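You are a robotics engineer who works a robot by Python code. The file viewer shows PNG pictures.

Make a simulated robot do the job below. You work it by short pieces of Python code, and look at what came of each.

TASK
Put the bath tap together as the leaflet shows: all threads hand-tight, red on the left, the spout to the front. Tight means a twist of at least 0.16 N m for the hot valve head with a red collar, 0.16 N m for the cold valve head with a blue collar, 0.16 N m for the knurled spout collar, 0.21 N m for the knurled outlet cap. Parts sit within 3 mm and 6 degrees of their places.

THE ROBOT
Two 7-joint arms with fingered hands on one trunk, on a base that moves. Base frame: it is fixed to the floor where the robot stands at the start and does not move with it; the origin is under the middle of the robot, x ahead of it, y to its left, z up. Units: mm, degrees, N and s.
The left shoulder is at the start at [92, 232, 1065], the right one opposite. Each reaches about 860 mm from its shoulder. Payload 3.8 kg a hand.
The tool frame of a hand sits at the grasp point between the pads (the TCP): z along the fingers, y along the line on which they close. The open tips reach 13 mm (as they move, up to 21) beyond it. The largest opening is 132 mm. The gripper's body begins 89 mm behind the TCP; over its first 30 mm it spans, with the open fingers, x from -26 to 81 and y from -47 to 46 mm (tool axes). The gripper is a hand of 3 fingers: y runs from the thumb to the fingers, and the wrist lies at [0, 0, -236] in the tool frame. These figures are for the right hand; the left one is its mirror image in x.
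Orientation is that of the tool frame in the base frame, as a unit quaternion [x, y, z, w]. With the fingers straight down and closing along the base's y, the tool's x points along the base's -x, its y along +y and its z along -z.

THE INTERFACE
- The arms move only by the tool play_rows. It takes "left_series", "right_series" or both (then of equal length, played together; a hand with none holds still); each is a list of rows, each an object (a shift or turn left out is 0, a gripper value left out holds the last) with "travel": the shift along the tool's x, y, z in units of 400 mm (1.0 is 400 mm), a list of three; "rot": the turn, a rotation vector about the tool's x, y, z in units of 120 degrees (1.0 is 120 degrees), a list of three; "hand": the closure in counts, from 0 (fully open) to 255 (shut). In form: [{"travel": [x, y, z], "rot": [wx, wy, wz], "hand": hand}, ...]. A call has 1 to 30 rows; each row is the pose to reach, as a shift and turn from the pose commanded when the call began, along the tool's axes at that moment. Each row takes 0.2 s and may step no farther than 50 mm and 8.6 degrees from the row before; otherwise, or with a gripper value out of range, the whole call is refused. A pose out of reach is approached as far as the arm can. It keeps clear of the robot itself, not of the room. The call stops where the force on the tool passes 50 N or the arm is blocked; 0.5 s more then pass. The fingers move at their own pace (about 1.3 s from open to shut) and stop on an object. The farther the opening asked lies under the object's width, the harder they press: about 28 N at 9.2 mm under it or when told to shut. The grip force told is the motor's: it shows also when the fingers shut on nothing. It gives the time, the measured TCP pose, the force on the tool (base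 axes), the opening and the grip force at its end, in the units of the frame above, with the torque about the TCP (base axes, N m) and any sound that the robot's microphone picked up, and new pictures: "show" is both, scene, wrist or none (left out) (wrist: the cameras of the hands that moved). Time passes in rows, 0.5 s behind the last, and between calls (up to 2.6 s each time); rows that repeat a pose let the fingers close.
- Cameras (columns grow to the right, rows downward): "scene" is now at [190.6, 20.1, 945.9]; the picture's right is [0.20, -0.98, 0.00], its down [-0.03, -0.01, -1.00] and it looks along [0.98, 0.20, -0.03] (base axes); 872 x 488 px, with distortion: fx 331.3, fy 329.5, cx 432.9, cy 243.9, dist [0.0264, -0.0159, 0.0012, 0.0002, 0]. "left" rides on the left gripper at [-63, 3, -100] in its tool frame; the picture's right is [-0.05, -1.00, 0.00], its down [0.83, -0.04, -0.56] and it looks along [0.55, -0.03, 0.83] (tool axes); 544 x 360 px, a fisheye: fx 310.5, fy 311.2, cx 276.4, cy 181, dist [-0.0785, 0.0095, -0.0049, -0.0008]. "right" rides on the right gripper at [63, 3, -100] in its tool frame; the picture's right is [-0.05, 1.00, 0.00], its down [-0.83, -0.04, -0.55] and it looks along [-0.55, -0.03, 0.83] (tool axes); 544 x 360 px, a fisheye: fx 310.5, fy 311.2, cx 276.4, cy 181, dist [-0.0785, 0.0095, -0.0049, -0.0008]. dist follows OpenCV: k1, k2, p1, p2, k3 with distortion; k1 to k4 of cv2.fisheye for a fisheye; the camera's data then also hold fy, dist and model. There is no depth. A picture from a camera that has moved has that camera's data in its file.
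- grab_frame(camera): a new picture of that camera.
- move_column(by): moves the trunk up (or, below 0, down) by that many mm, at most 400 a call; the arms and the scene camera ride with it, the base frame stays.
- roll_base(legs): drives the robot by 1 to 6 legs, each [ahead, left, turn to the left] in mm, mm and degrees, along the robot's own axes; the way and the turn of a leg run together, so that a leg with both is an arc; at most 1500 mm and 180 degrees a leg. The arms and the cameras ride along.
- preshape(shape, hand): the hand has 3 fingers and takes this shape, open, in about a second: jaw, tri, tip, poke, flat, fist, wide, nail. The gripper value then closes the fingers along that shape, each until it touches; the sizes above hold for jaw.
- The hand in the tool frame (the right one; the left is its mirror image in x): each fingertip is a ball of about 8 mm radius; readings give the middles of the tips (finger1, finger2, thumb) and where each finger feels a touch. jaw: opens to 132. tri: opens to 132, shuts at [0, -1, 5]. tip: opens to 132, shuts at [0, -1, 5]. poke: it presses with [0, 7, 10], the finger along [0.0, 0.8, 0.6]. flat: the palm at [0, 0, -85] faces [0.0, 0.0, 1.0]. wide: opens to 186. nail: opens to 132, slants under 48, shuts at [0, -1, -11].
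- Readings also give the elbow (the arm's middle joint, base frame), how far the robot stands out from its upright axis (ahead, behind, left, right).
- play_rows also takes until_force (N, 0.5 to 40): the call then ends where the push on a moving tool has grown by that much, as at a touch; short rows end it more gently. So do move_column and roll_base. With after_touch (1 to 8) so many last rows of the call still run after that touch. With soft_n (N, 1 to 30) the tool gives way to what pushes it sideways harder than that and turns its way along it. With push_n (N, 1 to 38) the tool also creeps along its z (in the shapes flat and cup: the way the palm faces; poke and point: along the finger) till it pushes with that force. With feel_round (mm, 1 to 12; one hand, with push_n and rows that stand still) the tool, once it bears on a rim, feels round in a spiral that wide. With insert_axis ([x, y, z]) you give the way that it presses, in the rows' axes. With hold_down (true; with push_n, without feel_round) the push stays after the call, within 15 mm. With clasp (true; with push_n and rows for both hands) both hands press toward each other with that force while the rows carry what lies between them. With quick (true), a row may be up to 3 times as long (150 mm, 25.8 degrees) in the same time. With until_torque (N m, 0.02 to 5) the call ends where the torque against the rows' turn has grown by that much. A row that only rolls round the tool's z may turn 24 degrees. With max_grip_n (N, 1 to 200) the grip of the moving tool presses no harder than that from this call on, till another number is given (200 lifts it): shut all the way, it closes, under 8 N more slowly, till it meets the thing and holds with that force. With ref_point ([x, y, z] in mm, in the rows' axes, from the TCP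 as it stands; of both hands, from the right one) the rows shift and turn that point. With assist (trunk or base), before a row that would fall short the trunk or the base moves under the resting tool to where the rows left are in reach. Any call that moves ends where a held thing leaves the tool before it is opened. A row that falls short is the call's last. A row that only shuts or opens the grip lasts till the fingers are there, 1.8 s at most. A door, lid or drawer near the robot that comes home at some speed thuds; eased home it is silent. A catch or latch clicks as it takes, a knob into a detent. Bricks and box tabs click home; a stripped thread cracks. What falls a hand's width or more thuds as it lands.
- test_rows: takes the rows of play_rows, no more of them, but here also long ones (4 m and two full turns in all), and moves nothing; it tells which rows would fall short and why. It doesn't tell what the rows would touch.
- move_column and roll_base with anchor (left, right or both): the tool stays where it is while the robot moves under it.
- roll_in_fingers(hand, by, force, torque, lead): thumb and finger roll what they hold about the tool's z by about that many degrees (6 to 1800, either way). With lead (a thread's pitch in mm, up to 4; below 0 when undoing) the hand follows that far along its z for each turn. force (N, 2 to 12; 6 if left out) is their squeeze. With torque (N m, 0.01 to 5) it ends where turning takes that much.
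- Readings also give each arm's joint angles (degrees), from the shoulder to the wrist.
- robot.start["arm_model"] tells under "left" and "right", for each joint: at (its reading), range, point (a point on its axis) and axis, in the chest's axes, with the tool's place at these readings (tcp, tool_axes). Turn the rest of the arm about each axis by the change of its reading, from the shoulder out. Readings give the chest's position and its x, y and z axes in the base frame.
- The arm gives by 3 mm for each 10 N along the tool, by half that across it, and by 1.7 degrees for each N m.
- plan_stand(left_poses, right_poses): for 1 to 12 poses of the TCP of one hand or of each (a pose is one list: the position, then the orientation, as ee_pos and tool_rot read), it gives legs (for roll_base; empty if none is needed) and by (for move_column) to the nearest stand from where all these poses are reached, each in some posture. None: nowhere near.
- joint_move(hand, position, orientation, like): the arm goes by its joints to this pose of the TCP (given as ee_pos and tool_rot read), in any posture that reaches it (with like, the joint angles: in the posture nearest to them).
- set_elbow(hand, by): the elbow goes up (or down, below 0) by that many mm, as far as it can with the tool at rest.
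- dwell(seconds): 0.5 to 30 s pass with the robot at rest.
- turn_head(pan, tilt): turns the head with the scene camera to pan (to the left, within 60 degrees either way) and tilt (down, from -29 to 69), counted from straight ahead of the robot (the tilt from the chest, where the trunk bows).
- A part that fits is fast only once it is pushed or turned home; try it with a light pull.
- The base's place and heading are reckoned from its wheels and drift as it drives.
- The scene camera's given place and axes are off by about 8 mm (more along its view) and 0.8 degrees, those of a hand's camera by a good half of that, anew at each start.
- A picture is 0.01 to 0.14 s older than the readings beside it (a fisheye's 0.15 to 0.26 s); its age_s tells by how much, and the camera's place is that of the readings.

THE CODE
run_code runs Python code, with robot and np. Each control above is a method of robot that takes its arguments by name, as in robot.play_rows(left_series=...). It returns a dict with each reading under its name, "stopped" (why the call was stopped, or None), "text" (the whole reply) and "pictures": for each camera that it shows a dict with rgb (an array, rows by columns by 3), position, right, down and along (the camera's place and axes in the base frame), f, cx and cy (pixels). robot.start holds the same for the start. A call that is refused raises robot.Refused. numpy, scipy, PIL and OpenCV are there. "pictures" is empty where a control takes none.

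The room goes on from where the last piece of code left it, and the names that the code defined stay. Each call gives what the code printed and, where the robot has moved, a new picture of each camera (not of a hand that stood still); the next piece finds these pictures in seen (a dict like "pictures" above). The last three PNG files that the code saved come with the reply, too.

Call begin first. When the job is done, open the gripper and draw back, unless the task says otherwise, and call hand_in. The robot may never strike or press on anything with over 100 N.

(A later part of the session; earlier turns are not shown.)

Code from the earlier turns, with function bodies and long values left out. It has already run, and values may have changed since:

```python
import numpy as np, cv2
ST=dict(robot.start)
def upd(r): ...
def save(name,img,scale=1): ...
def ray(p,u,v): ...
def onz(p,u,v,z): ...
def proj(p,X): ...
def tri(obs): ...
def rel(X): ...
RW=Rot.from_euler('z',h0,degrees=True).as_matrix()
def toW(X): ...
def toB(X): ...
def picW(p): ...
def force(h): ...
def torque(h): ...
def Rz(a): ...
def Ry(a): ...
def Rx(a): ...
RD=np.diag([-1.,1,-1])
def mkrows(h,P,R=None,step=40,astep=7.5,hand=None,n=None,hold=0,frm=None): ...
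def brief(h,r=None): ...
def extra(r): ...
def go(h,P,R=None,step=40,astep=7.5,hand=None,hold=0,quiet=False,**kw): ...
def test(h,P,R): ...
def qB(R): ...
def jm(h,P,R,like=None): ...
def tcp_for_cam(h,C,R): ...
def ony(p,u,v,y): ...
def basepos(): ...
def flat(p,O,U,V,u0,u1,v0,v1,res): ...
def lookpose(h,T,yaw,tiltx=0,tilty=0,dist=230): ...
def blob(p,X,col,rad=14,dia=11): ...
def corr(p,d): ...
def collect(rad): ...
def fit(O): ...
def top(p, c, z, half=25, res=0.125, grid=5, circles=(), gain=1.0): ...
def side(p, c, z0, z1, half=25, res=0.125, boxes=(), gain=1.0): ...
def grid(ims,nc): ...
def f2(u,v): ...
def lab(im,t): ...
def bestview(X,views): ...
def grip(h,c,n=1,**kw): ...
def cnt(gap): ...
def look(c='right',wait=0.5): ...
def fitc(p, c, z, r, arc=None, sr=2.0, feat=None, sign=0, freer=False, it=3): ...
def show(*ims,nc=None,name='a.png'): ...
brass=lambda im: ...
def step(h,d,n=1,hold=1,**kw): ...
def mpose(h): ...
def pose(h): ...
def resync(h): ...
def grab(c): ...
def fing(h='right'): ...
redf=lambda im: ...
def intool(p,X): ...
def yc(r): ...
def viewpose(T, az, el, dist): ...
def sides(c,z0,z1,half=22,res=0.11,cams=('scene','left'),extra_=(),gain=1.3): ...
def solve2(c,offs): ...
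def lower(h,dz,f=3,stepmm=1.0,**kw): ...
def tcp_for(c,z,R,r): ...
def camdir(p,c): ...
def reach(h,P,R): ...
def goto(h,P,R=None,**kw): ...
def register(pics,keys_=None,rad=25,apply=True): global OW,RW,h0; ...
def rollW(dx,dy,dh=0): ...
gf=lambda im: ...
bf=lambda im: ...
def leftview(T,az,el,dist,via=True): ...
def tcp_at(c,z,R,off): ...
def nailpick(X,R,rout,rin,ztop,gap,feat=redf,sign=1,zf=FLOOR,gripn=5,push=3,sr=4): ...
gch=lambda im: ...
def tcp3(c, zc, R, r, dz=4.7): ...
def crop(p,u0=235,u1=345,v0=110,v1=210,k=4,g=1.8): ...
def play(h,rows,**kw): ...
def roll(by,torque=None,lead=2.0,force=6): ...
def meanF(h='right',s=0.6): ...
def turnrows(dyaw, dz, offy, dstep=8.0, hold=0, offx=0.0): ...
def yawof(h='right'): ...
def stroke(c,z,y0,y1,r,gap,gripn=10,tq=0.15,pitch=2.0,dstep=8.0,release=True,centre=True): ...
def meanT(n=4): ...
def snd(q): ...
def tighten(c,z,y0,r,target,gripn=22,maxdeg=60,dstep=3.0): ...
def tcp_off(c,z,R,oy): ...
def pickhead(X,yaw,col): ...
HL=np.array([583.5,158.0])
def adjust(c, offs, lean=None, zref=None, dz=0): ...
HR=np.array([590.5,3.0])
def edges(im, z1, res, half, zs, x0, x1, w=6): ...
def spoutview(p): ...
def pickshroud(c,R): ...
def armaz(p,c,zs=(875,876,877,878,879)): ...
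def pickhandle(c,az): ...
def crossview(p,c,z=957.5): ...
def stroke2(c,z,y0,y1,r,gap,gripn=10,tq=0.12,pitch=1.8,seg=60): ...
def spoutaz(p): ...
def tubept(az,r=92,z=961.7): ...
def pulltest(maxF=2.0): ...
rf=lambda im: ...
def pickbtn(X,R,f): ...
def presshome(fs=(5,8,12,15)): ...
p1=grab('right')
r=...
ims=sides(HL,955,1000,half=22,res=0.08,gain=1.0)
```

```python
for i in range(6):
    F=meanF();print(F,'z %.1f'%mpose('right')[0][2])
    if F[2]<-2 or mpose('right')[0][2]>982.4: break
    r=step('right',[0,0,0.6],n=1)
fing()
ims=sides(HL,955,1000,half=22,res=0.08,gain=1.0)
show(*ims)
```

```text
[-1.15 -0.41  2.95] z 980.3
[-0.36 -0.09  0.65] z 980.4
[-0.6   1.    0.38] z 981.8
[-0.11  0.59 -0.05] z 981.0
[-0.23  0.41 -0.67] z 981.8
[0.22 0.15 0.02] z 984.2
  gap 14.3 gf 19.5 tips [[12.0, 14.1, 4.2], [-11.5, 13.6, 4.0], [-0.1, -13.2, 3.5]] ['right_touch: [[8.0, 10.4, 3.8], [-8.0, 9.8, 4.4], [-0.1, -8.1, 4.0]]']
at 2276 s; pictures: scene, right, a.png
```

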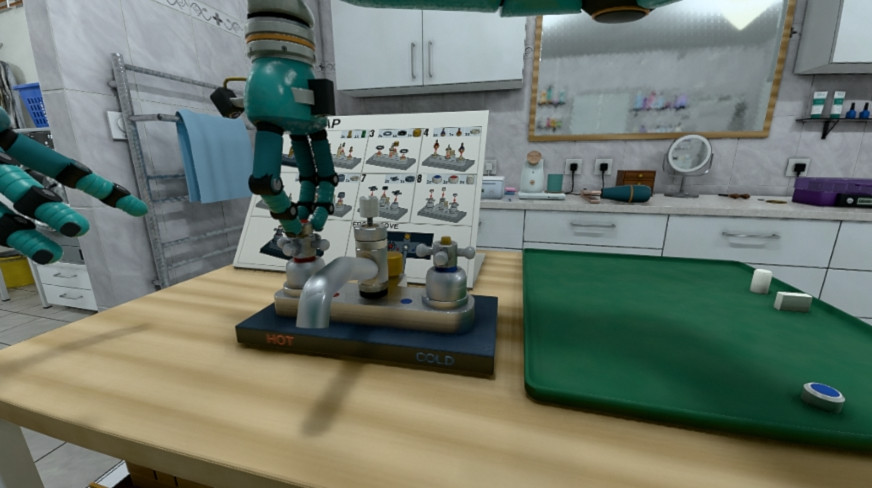

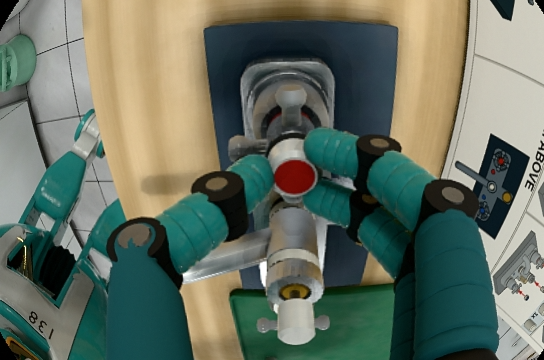

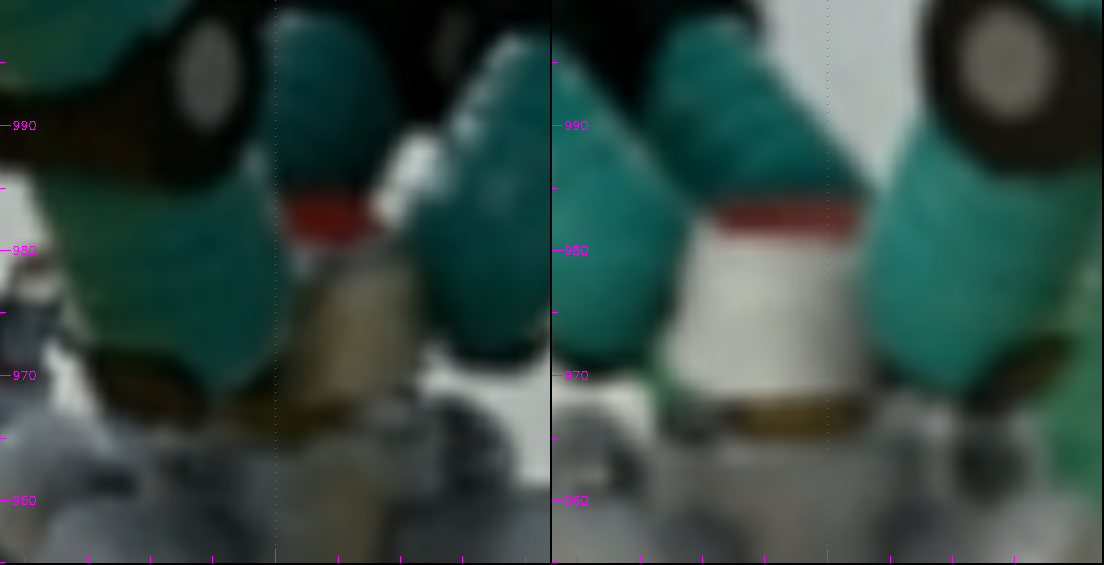

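```python
resync('right')
r=lower('right',6,f=3,stepmm=0.5)
r=play('right',[{}]*4,push_n=2)
r=grip('right',cnt(30),2);resync('right');P,R=pose('right')
go('right',P+[0,0,24],step=5,quiet=True)
r=grip('right',255,2,max_grip_n=25);fing()
T=np.array(ST['right_fingertips']);print(T)
BC=P[:2]+(R@[0,1.7,0])[:2];print(BC)
goto('right',tcp_at(BC,999,R,[0,3.5]),R,step=3)
ims=sides(HL,955,1010,half=26,res=0.1,gain=1.0)
p1=grab('right')
show(*ims,crop(p1,220,360,110,220,4,1.0))
```

```text
lower: from 984.2 to 980.1 (aim 978.2) F [ 0.35 -0.2   1.8 ] T [0. 0. 0.] gap 14.2 | stopped in row 11 (right hand): the force on the tool changed by as much as was asked; the commanded pose now lies on the row's line, as far along as the tool got
  gap 0.2 gf 24.8 tips [[12.3, 0.7, 4.2], [-11.8, 2.3, 4.5], [0.6, -1.6, 1.7]] []
[[ 12.3   0.7   4.2]
 [-11.8   2.3   4.5]
 [  0.6  -1.6   1.7]]
[582.23 158.23]
at 2291 s; pictures: scene, right, a.png
```

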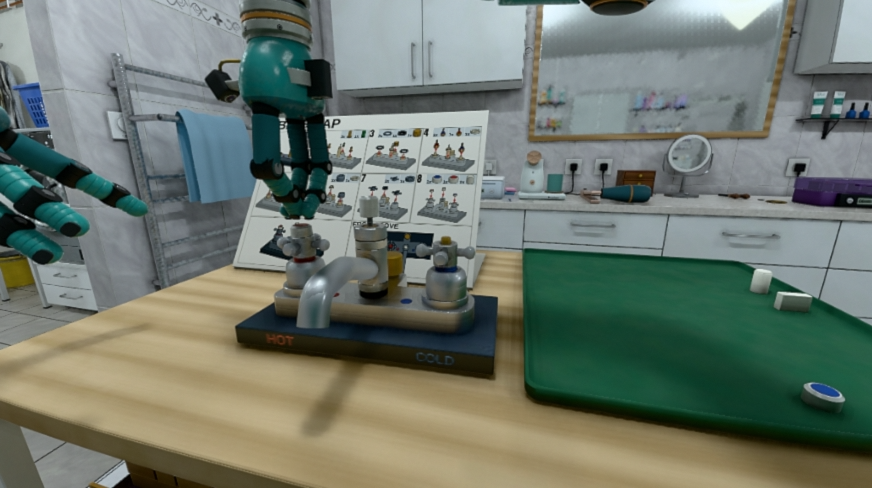

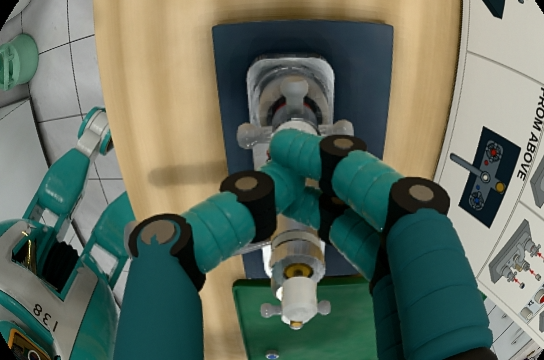

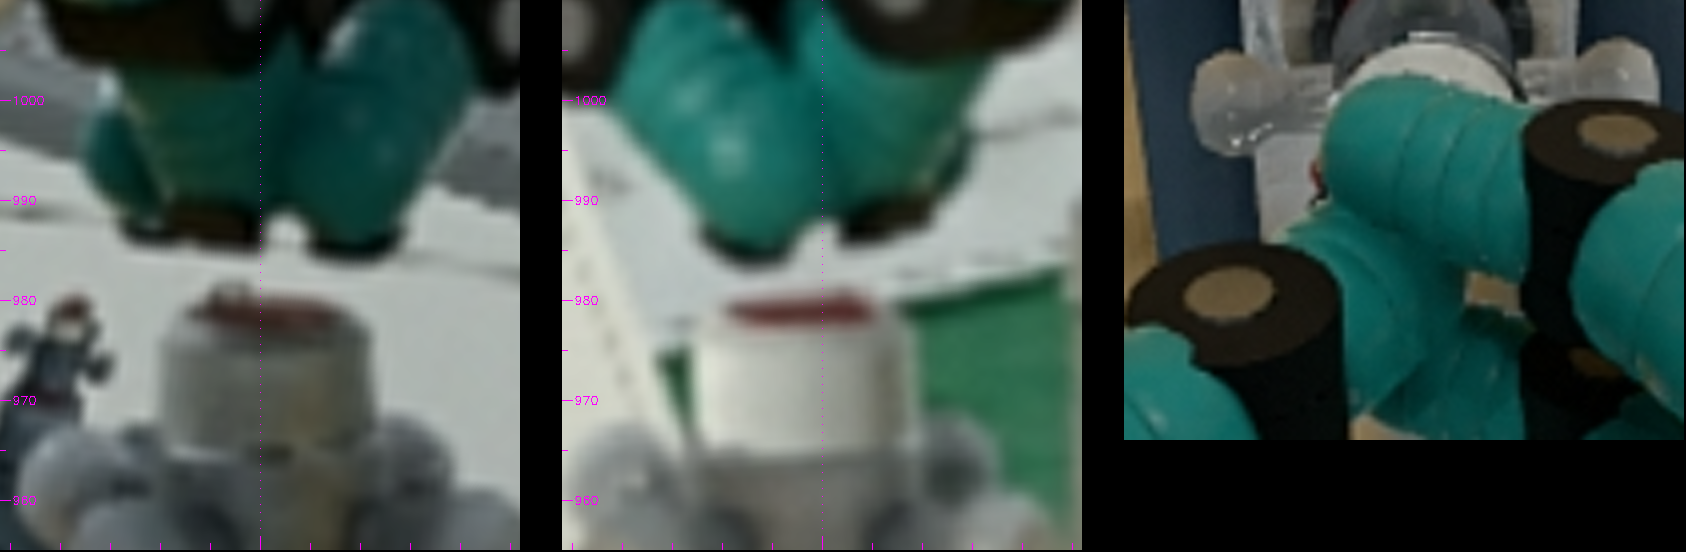

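```python
goto('right',tcp_at(BC,997,R,[0,-0.5]),R,step=3)
r=lower('right',8,f=3,stepmm=0.5);fing()
for f in (6,10,14,18,22):
    r=play('right',[{}]*8,push_n=f);print(f,mpose('right')[0],RW.T@np.array(ST['right_mean force']),snd(r),r['stopped']);fing()
    if snd(r): break
ims=sides(HL,955,1010,half=26,res=0.1,gain=1.0)
show(*ims)
```

```text
lower: from 996.8 to 992.6 (aim 988.8) F [-0.29 -0.3   0.5 ] T [ 0.02 -0.01  0.  ] gap 0.2 | stopped in row 12 (right hand): the force on the tool changed by as much as was asked; the commanded pose now lies on the row's line, as far along as the tool got
  gap 0.2 gf 24.5 tips [[12.3, 0.7, 4.2], [-12.3, 0.8, 4.3], [-0.4, -0.7, 1.9]] []
6 [583.28 157.72 992.2 ] [ 0.54 -0.75  5.65] [] None
  gap 0.2 gf 24.8 tips [[12.3, 0.7, 4.2], [-12.2, -0.2, 3.1], [-0.4, -0.7, 1.9]] []
10 [583.37 157.67 992.1 ] [ 0.88 -1.18  9.19] [] None
  gap 0.2 gf 24.4 tips [[12.3, 0.7, 4.2], [-12.2, -0.2, 3.1], [-0.4, -0.7, 1.9]] []
14 [583.28 157.72 991.7 ] [ 1.08 -1.65 13.5 ] [] None
  gap 0.2 gf 25.1 tips [[11.7, 1.2, 3.0], [-12.2, -0.2, 3.1], [-0.4, -0.7, 1.9]] []
18 [583.28 157.72 991.6 ] [ 1.42 -2.16 17.25] [] None
  gap 0.2 gf 24.8 tips [[11.7, 1.2, 3.0], [-12.2, -0.2, 3.1], [-0.4, -0.7, 1.9]] []
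22 [583.42 157.76 991.4 ] [ 1.95 -2.93 21.07] [] None
  gap 0.2 gf 24.7 tips [[12.5, 0.1, 2.7], [-12.2, -0.2, 3.1], [-0.3, -1.4, 0.6]] []
at 2309 s; pictures: scene, right, a.png
```

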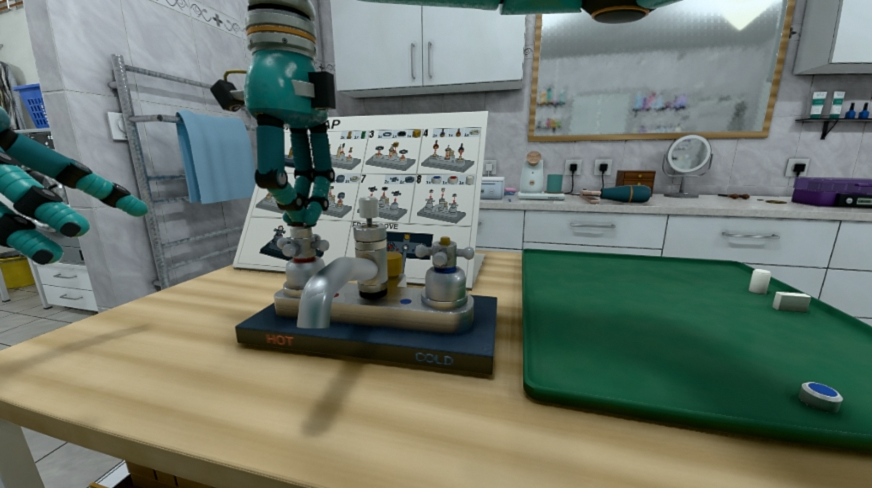

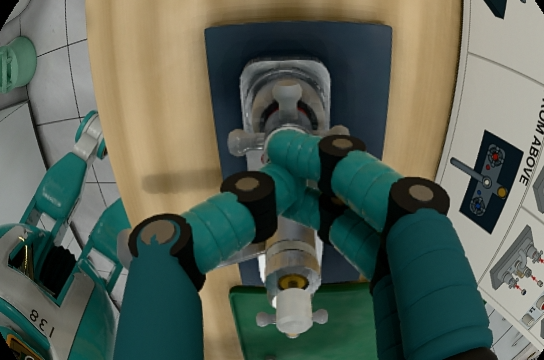

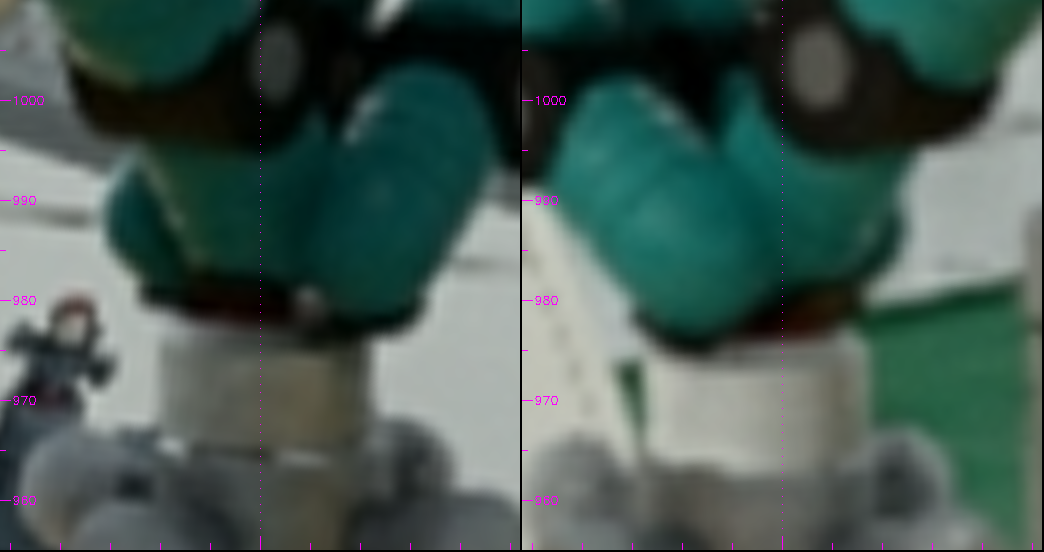

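```python
resync('right');P,R=pose('right')
go('right',P+[0,0,50],step=6,quiet=True)
grip('right',cnt(110),1)
ims=sides(HL,945,1000,half=34,res=0.11,gain=1.0)
show(*ims)
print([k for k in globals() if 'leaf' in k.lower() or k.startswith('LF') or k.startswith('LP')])
```

```text
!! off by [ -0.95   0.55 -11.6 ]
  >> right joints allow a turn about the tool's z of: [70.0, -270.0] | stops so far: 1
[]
at 2314 s; pictures: scene, right, a.png
```

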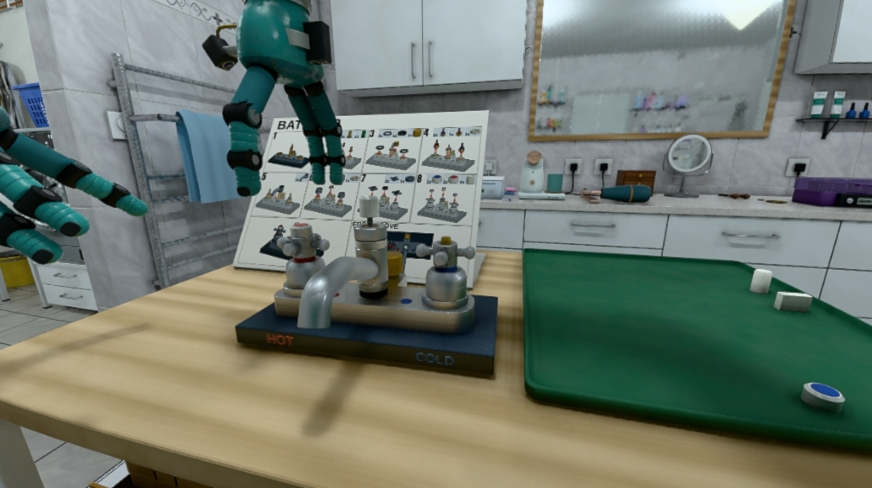

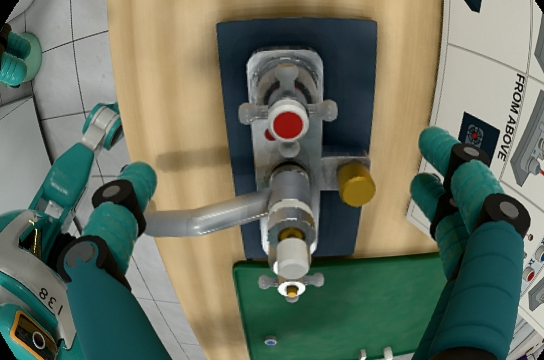

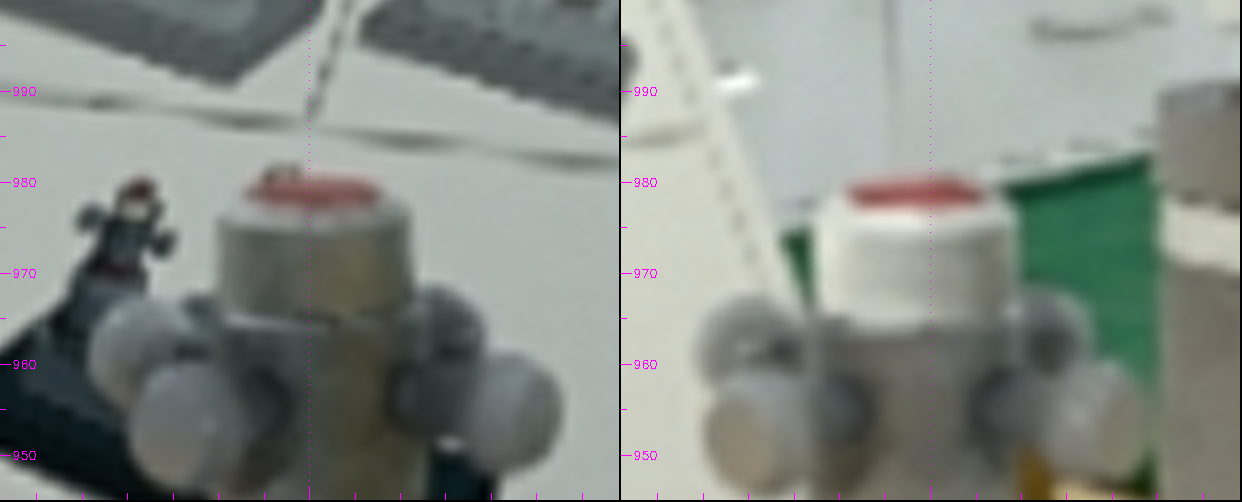

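```python
resync('right');P,R=pose('right')
goto('right',[P[0],P[1],1065],R,step=15)
goto('right',[660,60,1075],Rz(-20)@Ry(-10)@RD,step=25)
R=Ry(-28.7)@RD;print(R.round(2))
goto('right',[735,55,1030],R,step=15)
p=look()
O=np.array([738,0,853.]);V=np.array([138,0,263.]);V/=np.linalg.norm(V)
im=flat(p,O,np.array([0,-1.,0]),V,-130,20,60,215,0.17)
show(im)
```

```text
[[-0.88  0.    0.48]
 [ 0.    1.    0.  ]
 [-0.48  0.   -0.88]]
at 2321 s; pictures: scene, right, a.png
```

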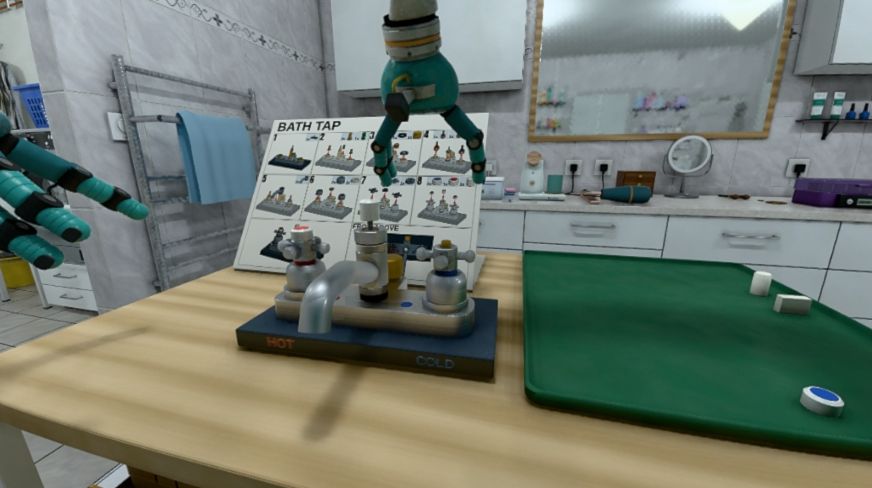

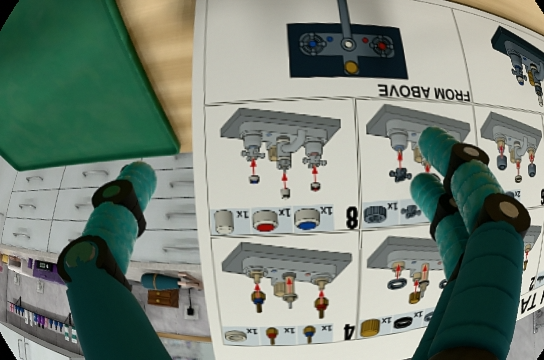

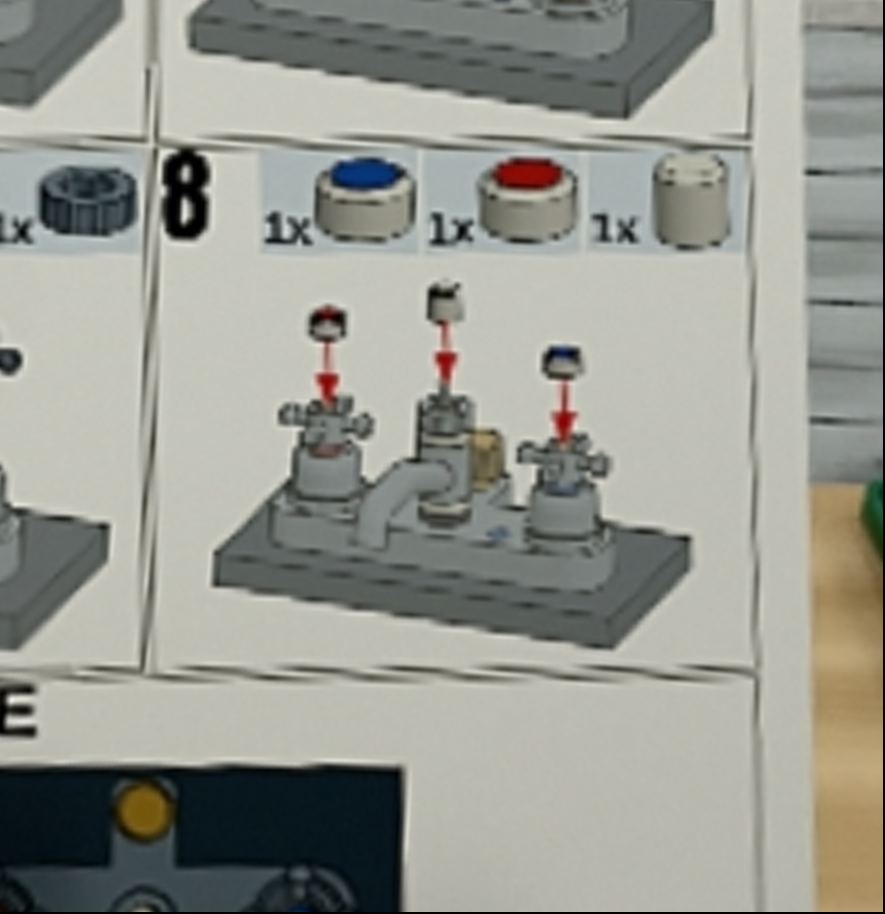

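```python
goto('right',[660,40,1070],Rz(-20)@Ry(-10)@RD,step=20)
R=Rz(-42.4)@RD
grip('right',cnt(44),1)
HRc=np.array([590.2,2.0])
goto('right',tcp_off(HRc,1050,R,-5.5),R,step=20)
goto('right',tcp_off(HRc,995,R,-5.5),R,step=8)
p=look();c,rr,e=fitc(p,HRc,972.5,4.6,sr=2.5,feat=lambda im:im[...,0]-im[...,2],sign=-1,arc=(camdir(p,HRc)+180,100));print(c,rr,e)
show(crossview(p,c),top(p,c,972.5,half=20,res=0.08,circles=(4.6,)))
```

```text
[590.52   2.9 ] 4.6 0.08711314436192943
at 2331 s; pictures: scene, right, a.png
```

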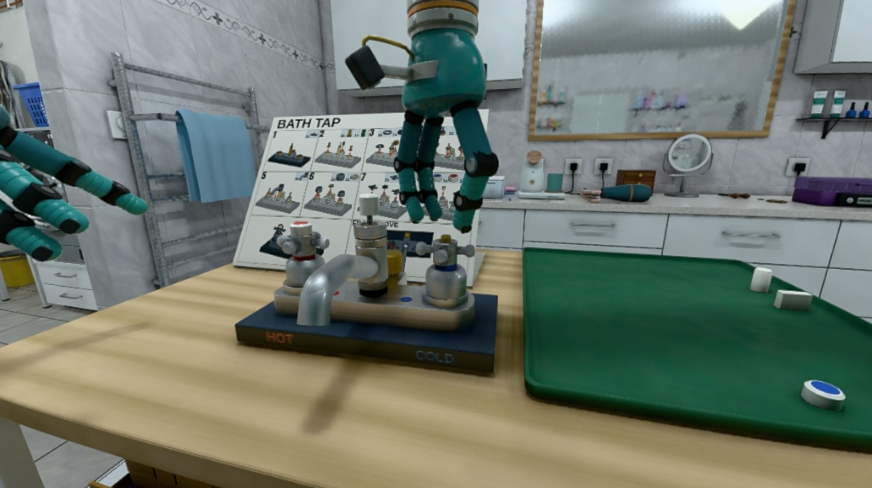

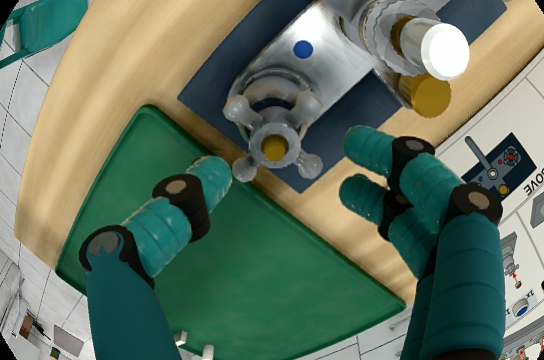

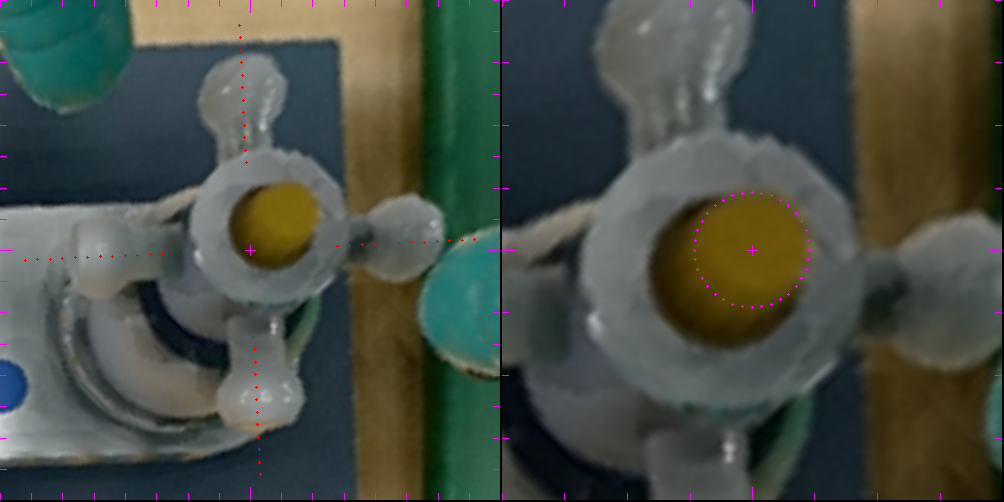

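```python
HRc=c.copy()
goto('right',tcp_off(HRc,978,R,-5.3),R,step=5)
r=lower('right',16,f=3,stepmm=1)
grip('right',cnt(36));r=grip('right',255,3,max_grip_n=20);fing();F=meanF();print(F)
if np.hypot(F[0],F[1])>1.2: step('right',np.clip([F[0]*0.2,F[1]*0.2,0],-1.2,1.2))
for f in (5,9,13,16):
    r=play('right',[{}]*8,push_n=f);print(f,mpose('right')[0],RW.T@np.array(ST['right_mean force']),snd(r),r['stopped']);fing()
    if snd(r): break
upd(robot.dwell(seconds=0.5));ps=grab('scene');p1=grab('right')
show(side(ps,HR,925,1000,half=34,res=0.14),crop(p1,190,390,90,260,3,1.3))
```

```text
lower: from 978.0 to 962.3 (aim 962.0) F [0.66 0.54 0.1 ] T [-0.   -0.01 -0.02] gap 43.2 | None
  gap 29.3 gf 13.6 tips [[12.1, 20.9, 5.3], [-12.3, 22.7, 6.0], [0.4, -23.1, 3.7]] ['right_touch: [[14.7, 16.9, 3.6], [-12.9, 18.1, 3.4], [0.6, -18.5, 4.2]]']
[ 0.18 -0.19  0.52]
5 [594.     6.53 961.3 ] [ 0.42 -0.86  4.28] [] None
  gap 29.9 gf 20.1 tips [[12.1, 20.9, 5.3], [-12.3, 22.7, 6.0], [-0.3, -22.6, 3.1]] ['right_touch: [[15.1, 16.9, 4.3], [-12.3, 17.3, 4.0], [0.8, -16.8, 3.2]]']
9 [594.     6.53 960.9 ] [ 0.64 -1.42  8.17] [] None
  gap 29.9 gf 19.7 tips [[12.1, 20.9, 5.3], [-12.8, 21.8, 5.8], [-0.3, -22.6, 3.1]] ['right_touch: [[15.1, 16.9, 3.9], [-13.5, 17.4, 4.1], [0.7, -16.8, 2.5]]']
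13 [593.95   2.63 952.5 ] [-0.04 -3.01  9.52] [] None
  gap 26.7 gf 20.2 tips [[12.0, 14.9, 2.5], [-11.9, 18.8, 3.9], [0.2, -19.2, 1.3]] ['right_touch: [[15.1, 16.4, -4.2], [-13.4, 16.8, -1.2], [0.0, -15.3, 1.3]]']
16 [593.85   3.27 951.  ] [-1.45 -9.31 14.1 ] [] None
  gap 26.7 gf 20.4 tips [[12.0, 14.2, 2.2], [-12.0, 17.1, 3.7], [0.2, -19.2, 1.3]] ['right_touch: [[9.2, 13.4, 5.7], [-11.8, 16.8, -2.6], [1.1, -15.6, 3.1]]']
at 2348 s; pictures: scene, right, a.png
```

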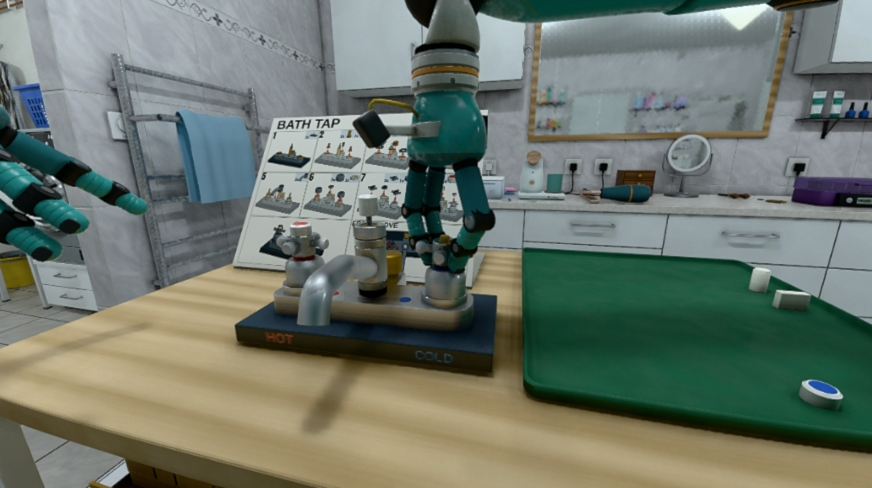

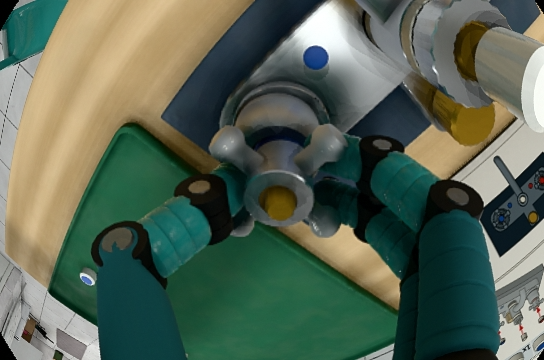

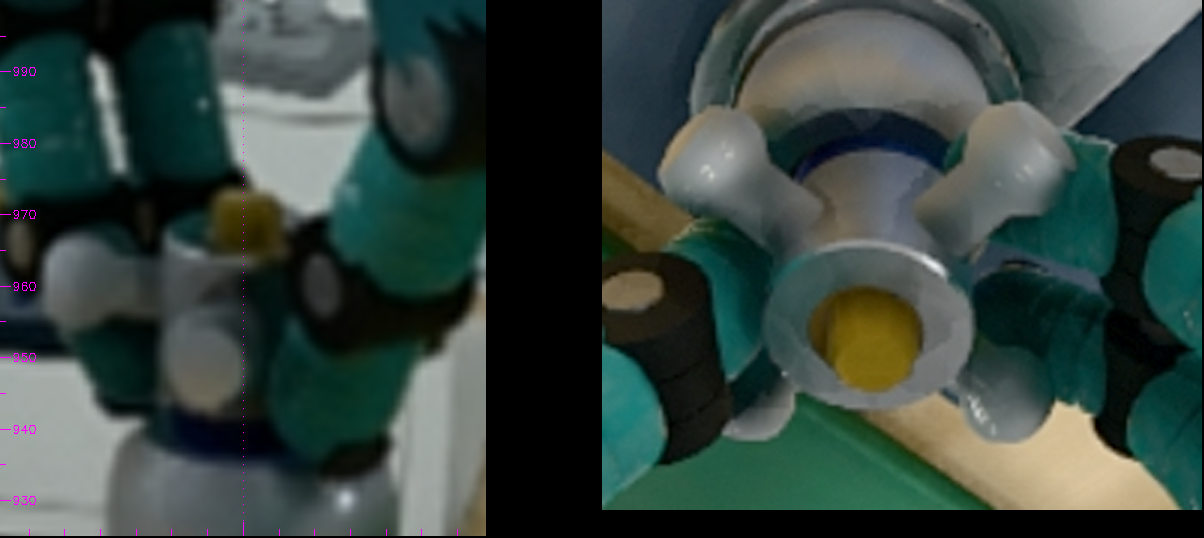

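```python
resync('right')
for i in range(8):
    F=meanF();print(F,mpose('right')[0])
    if F[2]<3: break
    step('right',[np.clip(F[0]*0.12,-1,1),np.clip(F[1]*0.12,-1,1),min(2.5,F[2]*0.25)],n=2)
r=grip('right',cnt(54),2);fing();print(meanF())
resync('right');P,R=pose('right')
r=go('right',[P[0],P[1],1000],step=3,until_force=4)
p=look();ps=grab('scene')
show(side(ps,HR,905,1000,half=34,res=0.17),crossview(p,HRc))
```

```text
[-1.61 -9.73 14.58] [593.85   3.27 951.  ]
[ 0.21 -8.05  9.96] [593.66   3.14 951.1 ]
!! off by [ 0.01  1.25 -3.45]
  >> right_touch: [[10.9, 14.5, 5.0], [-12.0, 18.3, -2.9], [0.6, -15.3, 1.5]] | right joints allow a turn about the tool's z of: [110.0, -230.0] | stops so far: 1
[-0.7  -5.37  4.64] [593.7    3.01 951.3 ]
[-1.64 -3.12  2.25] [594.34   2.52 951.5 ]
  gap 54.3 gf 0.0 tips [[12.1, 34.0, 5.2], [-11.8, 35.4, 5.7], [-0.7, -35.7, 3.8]] []
[-0.07  0.08  0.04]
right p [594.86   3.43 999.5 ] z [-0.   -0.01 -1.  ] y [ 0.68  0.73 -0.01] F [-0.12  0.19 -0.4 ] T [-0.01 -0.04 -0.04] gap 54.3 gf 0.1 stop None
  >> right joints allow a turn about the tool's z of: [110.0, -230.0] | stops so far: 1
at 2359 s; pictures: scene, right, a.png
```

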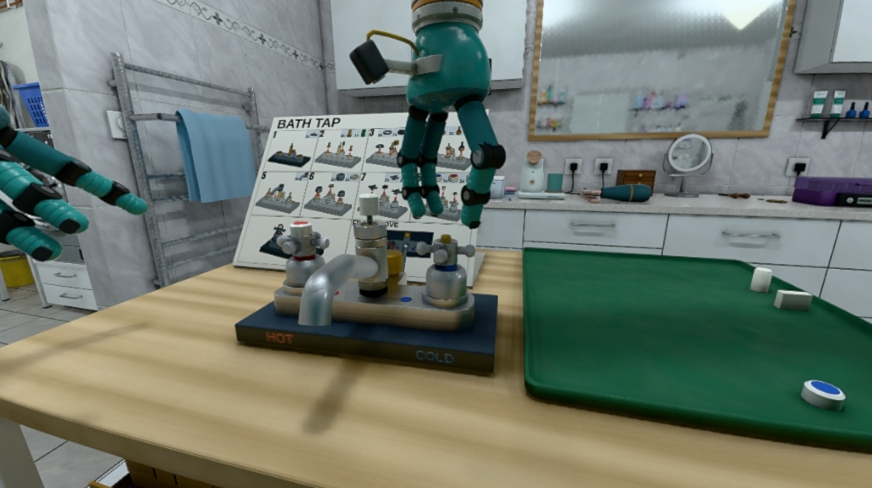

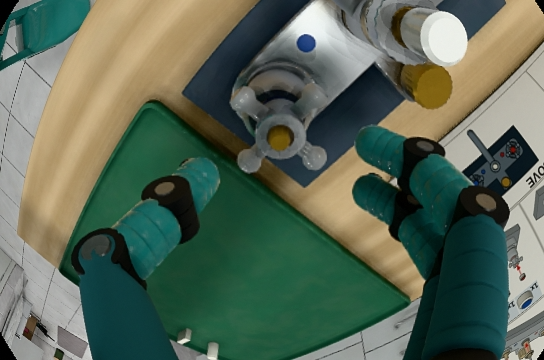

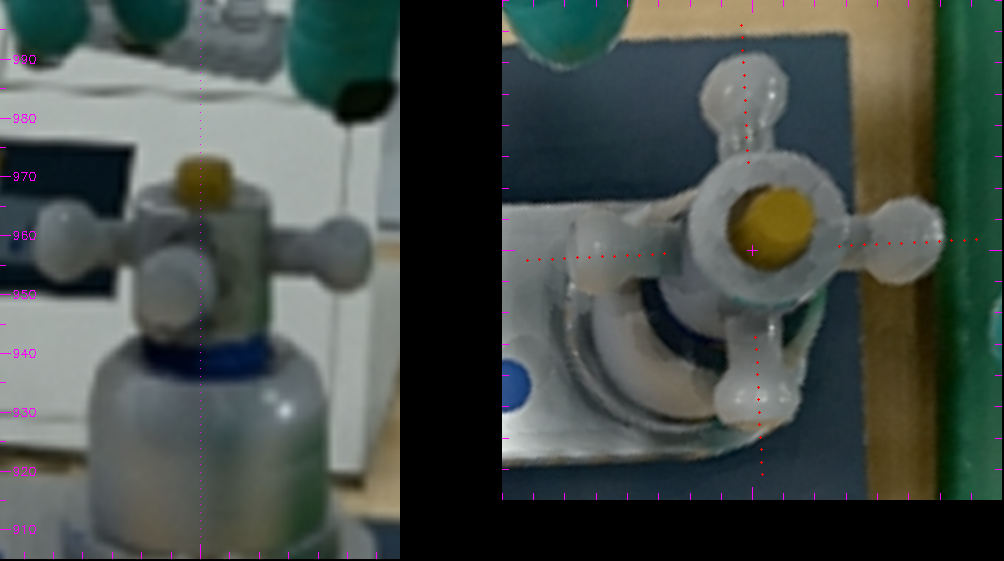

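```python
resync('right');P,R=pose('right')
goto('right',[P[0],P[1],1060],R,step=15)
R=Rz(-87.4)@RD
grip('right',cnt(40),1)
goto('right',[HL[0],HL[1],1060],R,step=20)
goto('right',[HL[0],HL[1],1012],R,step=8)
p=look();c,rr,e=fitc(p,BC,979,7.7,sr=3,feat=rf,sign=-1,freer=True);print(c,rr,e);BC=c.copy()
r=grip('right',255,2,max_grip_n=25);fing()
goto('right',tcp_at(BC,998,R,[11.5,1.5]),R,step=3)
ims=sides(HL,955,1010,half=30,res=0.11,gain=1.0)
show(*ims)
```

```text
[583.78 158.66] 7.737279791319784 0.009502344729336028
  gap 0.0 gf 24.7 tips [[11.5, 5.0, 5.8], [-12.2, 5.9, 5.4], [0.5, -4.0, 4.4]] []
at 2378 s; pictures: scene, right, a.png
```

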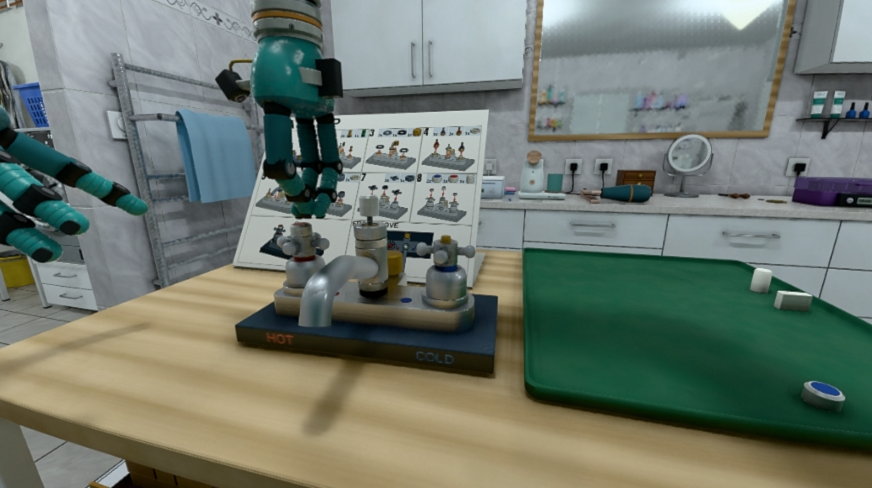

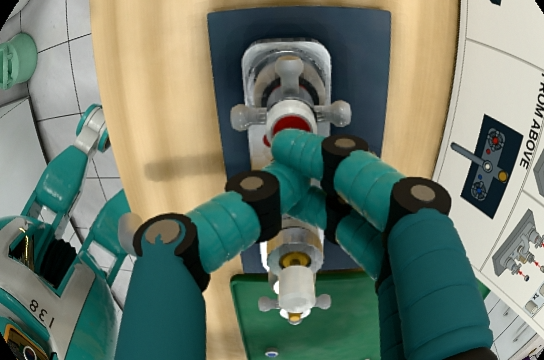

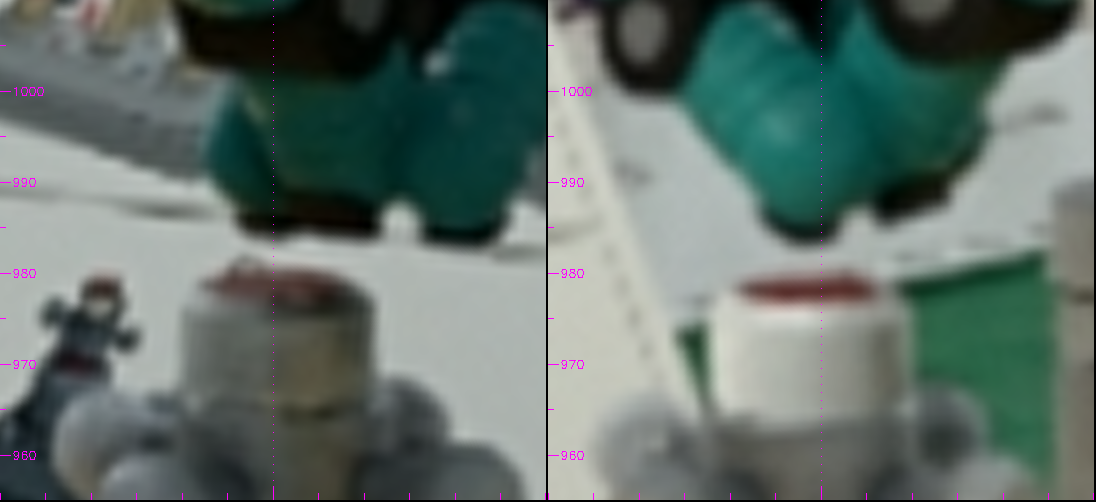

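```python
r=lower('right',9,f=3,stepmm=0.5);fing()
for f in (8,14,20,25,30):
    r=play('right',[{}]*8,push_n=f);print(f,mpose('right')[0],RW.T@np.array(ST['right_mean force']),snd(r),r['stopped']);fing()
    if snd(r): break
ims=sides(HL,955,1010,half=30,res=0.11,gain=1.0)
show(*ims)
```

```text
lower: from 998.2 to 992.1 (aim 989.2) F [0.   0.81 0.7 ] T [-0.01  0.04  0.05] gap 0.0 | stopped in row 16 (right hand): the force on the tool changed by as much as was asked; the commanded pose now lies on the row's line, as far along as the tool got
  gap 0.0 gf 25.0 tips [[11.7, 2.0, 3.8], [-12.2, 4.0, 2.7], [0.0, 0.5, 2.1]] []
8 [582.23 146.68 991.5 ] [ 1.52 -1.03  7.13] [] None
  gap 0.0 gf 25.6 tips [[12.1, 0.6, 3.2], [-12.2, 4.0, 2.7], [-0.7, 0.8, 1.4]] []
14 [582.32 146.63 991.1 ] [ 2.09 -1.85 12.96] [] None
  gap 0.0 gf 24.9 tips [[12.1, 0.6, 3.2], [-12.2, 4.0, 2.7], [-0.7, 0.8, 1.4]] []
20 [582.61 147.73 991.1 ] [ 2.74 -2.86 19.04] [] None
  gap 0.0 gf 25.0 tips [[12.1, 0.6, 3.2], [-12.2, 4.0, 2.7], [-0.7, 0.8, 1.4]] ['right_touch: [[9.1, 0.5, 7.2], -, -]']
25 [582.61 147.73 990.8 ] [ 2.65 -3.9  24.15] [] None
  gap 0.0 gf 25.0 tips [[12.1, 0.6, 3.2], [-12.2, 4.0, 2.7], [-0.7, 0.8, 1.4]] ['right_touch: [[7.5, 0.1, 7.5], -, -]']
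30 [582.61 147.73 990.6 ] [ 2.15 -4.83 29.28] [] None
  gap 0.0 gf 24.8 tips [[12.1, 0.6, 3.2], [-12.4, 3.3, 3.1], [-0.7, 0.8, 1.4]] ['right_touch: [[7.4, -0.2, 8.4], -, -]']
at 2394 s; pictures: scene, right, a.png
```

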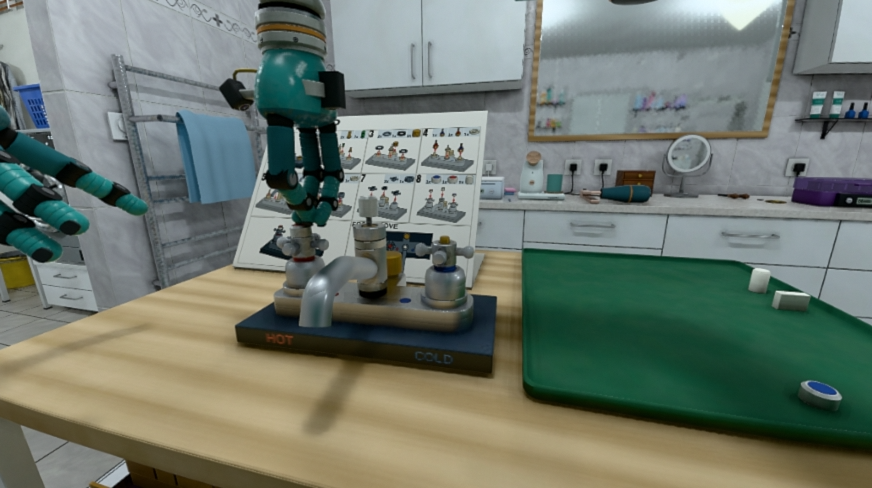

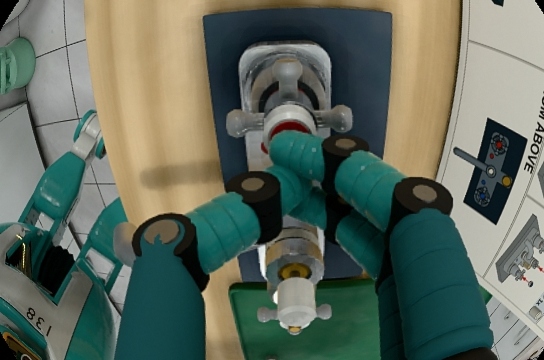

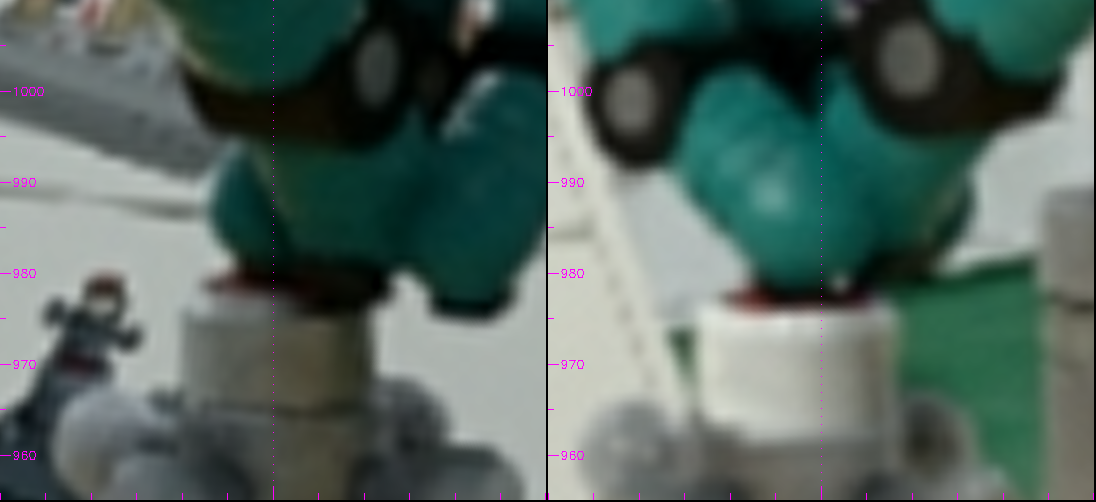

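```python
def unload():
    for i in range(10):
        F=meanF()
        if F[2]<1.5: break
        robot.play_rows(right_series=[{'travel':[0,0,-min(5,max(1,F[2]*0.3))/400]}]*2);upd(robot.dwell(seconds=0.5))
    resync('right')
unload();P,R=pose('right');print(P)
goto('right',[P[0],P[1],1060],R,step=10)
R=Rz(-87.4)@RD
grip('right',cnt(16),2);fing()
goto('right',tcp_at(HRc,1060,R,[0,15.5]),R,step=20)
leftview([HR[0],HR[1],960],130,22,310)
goto('right',tcp_at(HRc,993,R,[0,15.5]),R,step=8)
ims=sides(HR,945,1005,half=36,res=0.12,gain=1.0)
p1=grab('right')
show(*ims,crop(p1,220,380,90,230,3,1.2))
```

```text
[581.75 147.64 991.8 ]
  gap 15.5 gf 0.2 tips [[12.5, 15.3, 5.2], [-12.2, 16.5, 5.4], [0.2, -17.4, 4.1]] []
at 2424 s; pictures: scene, right, left, a.png
```

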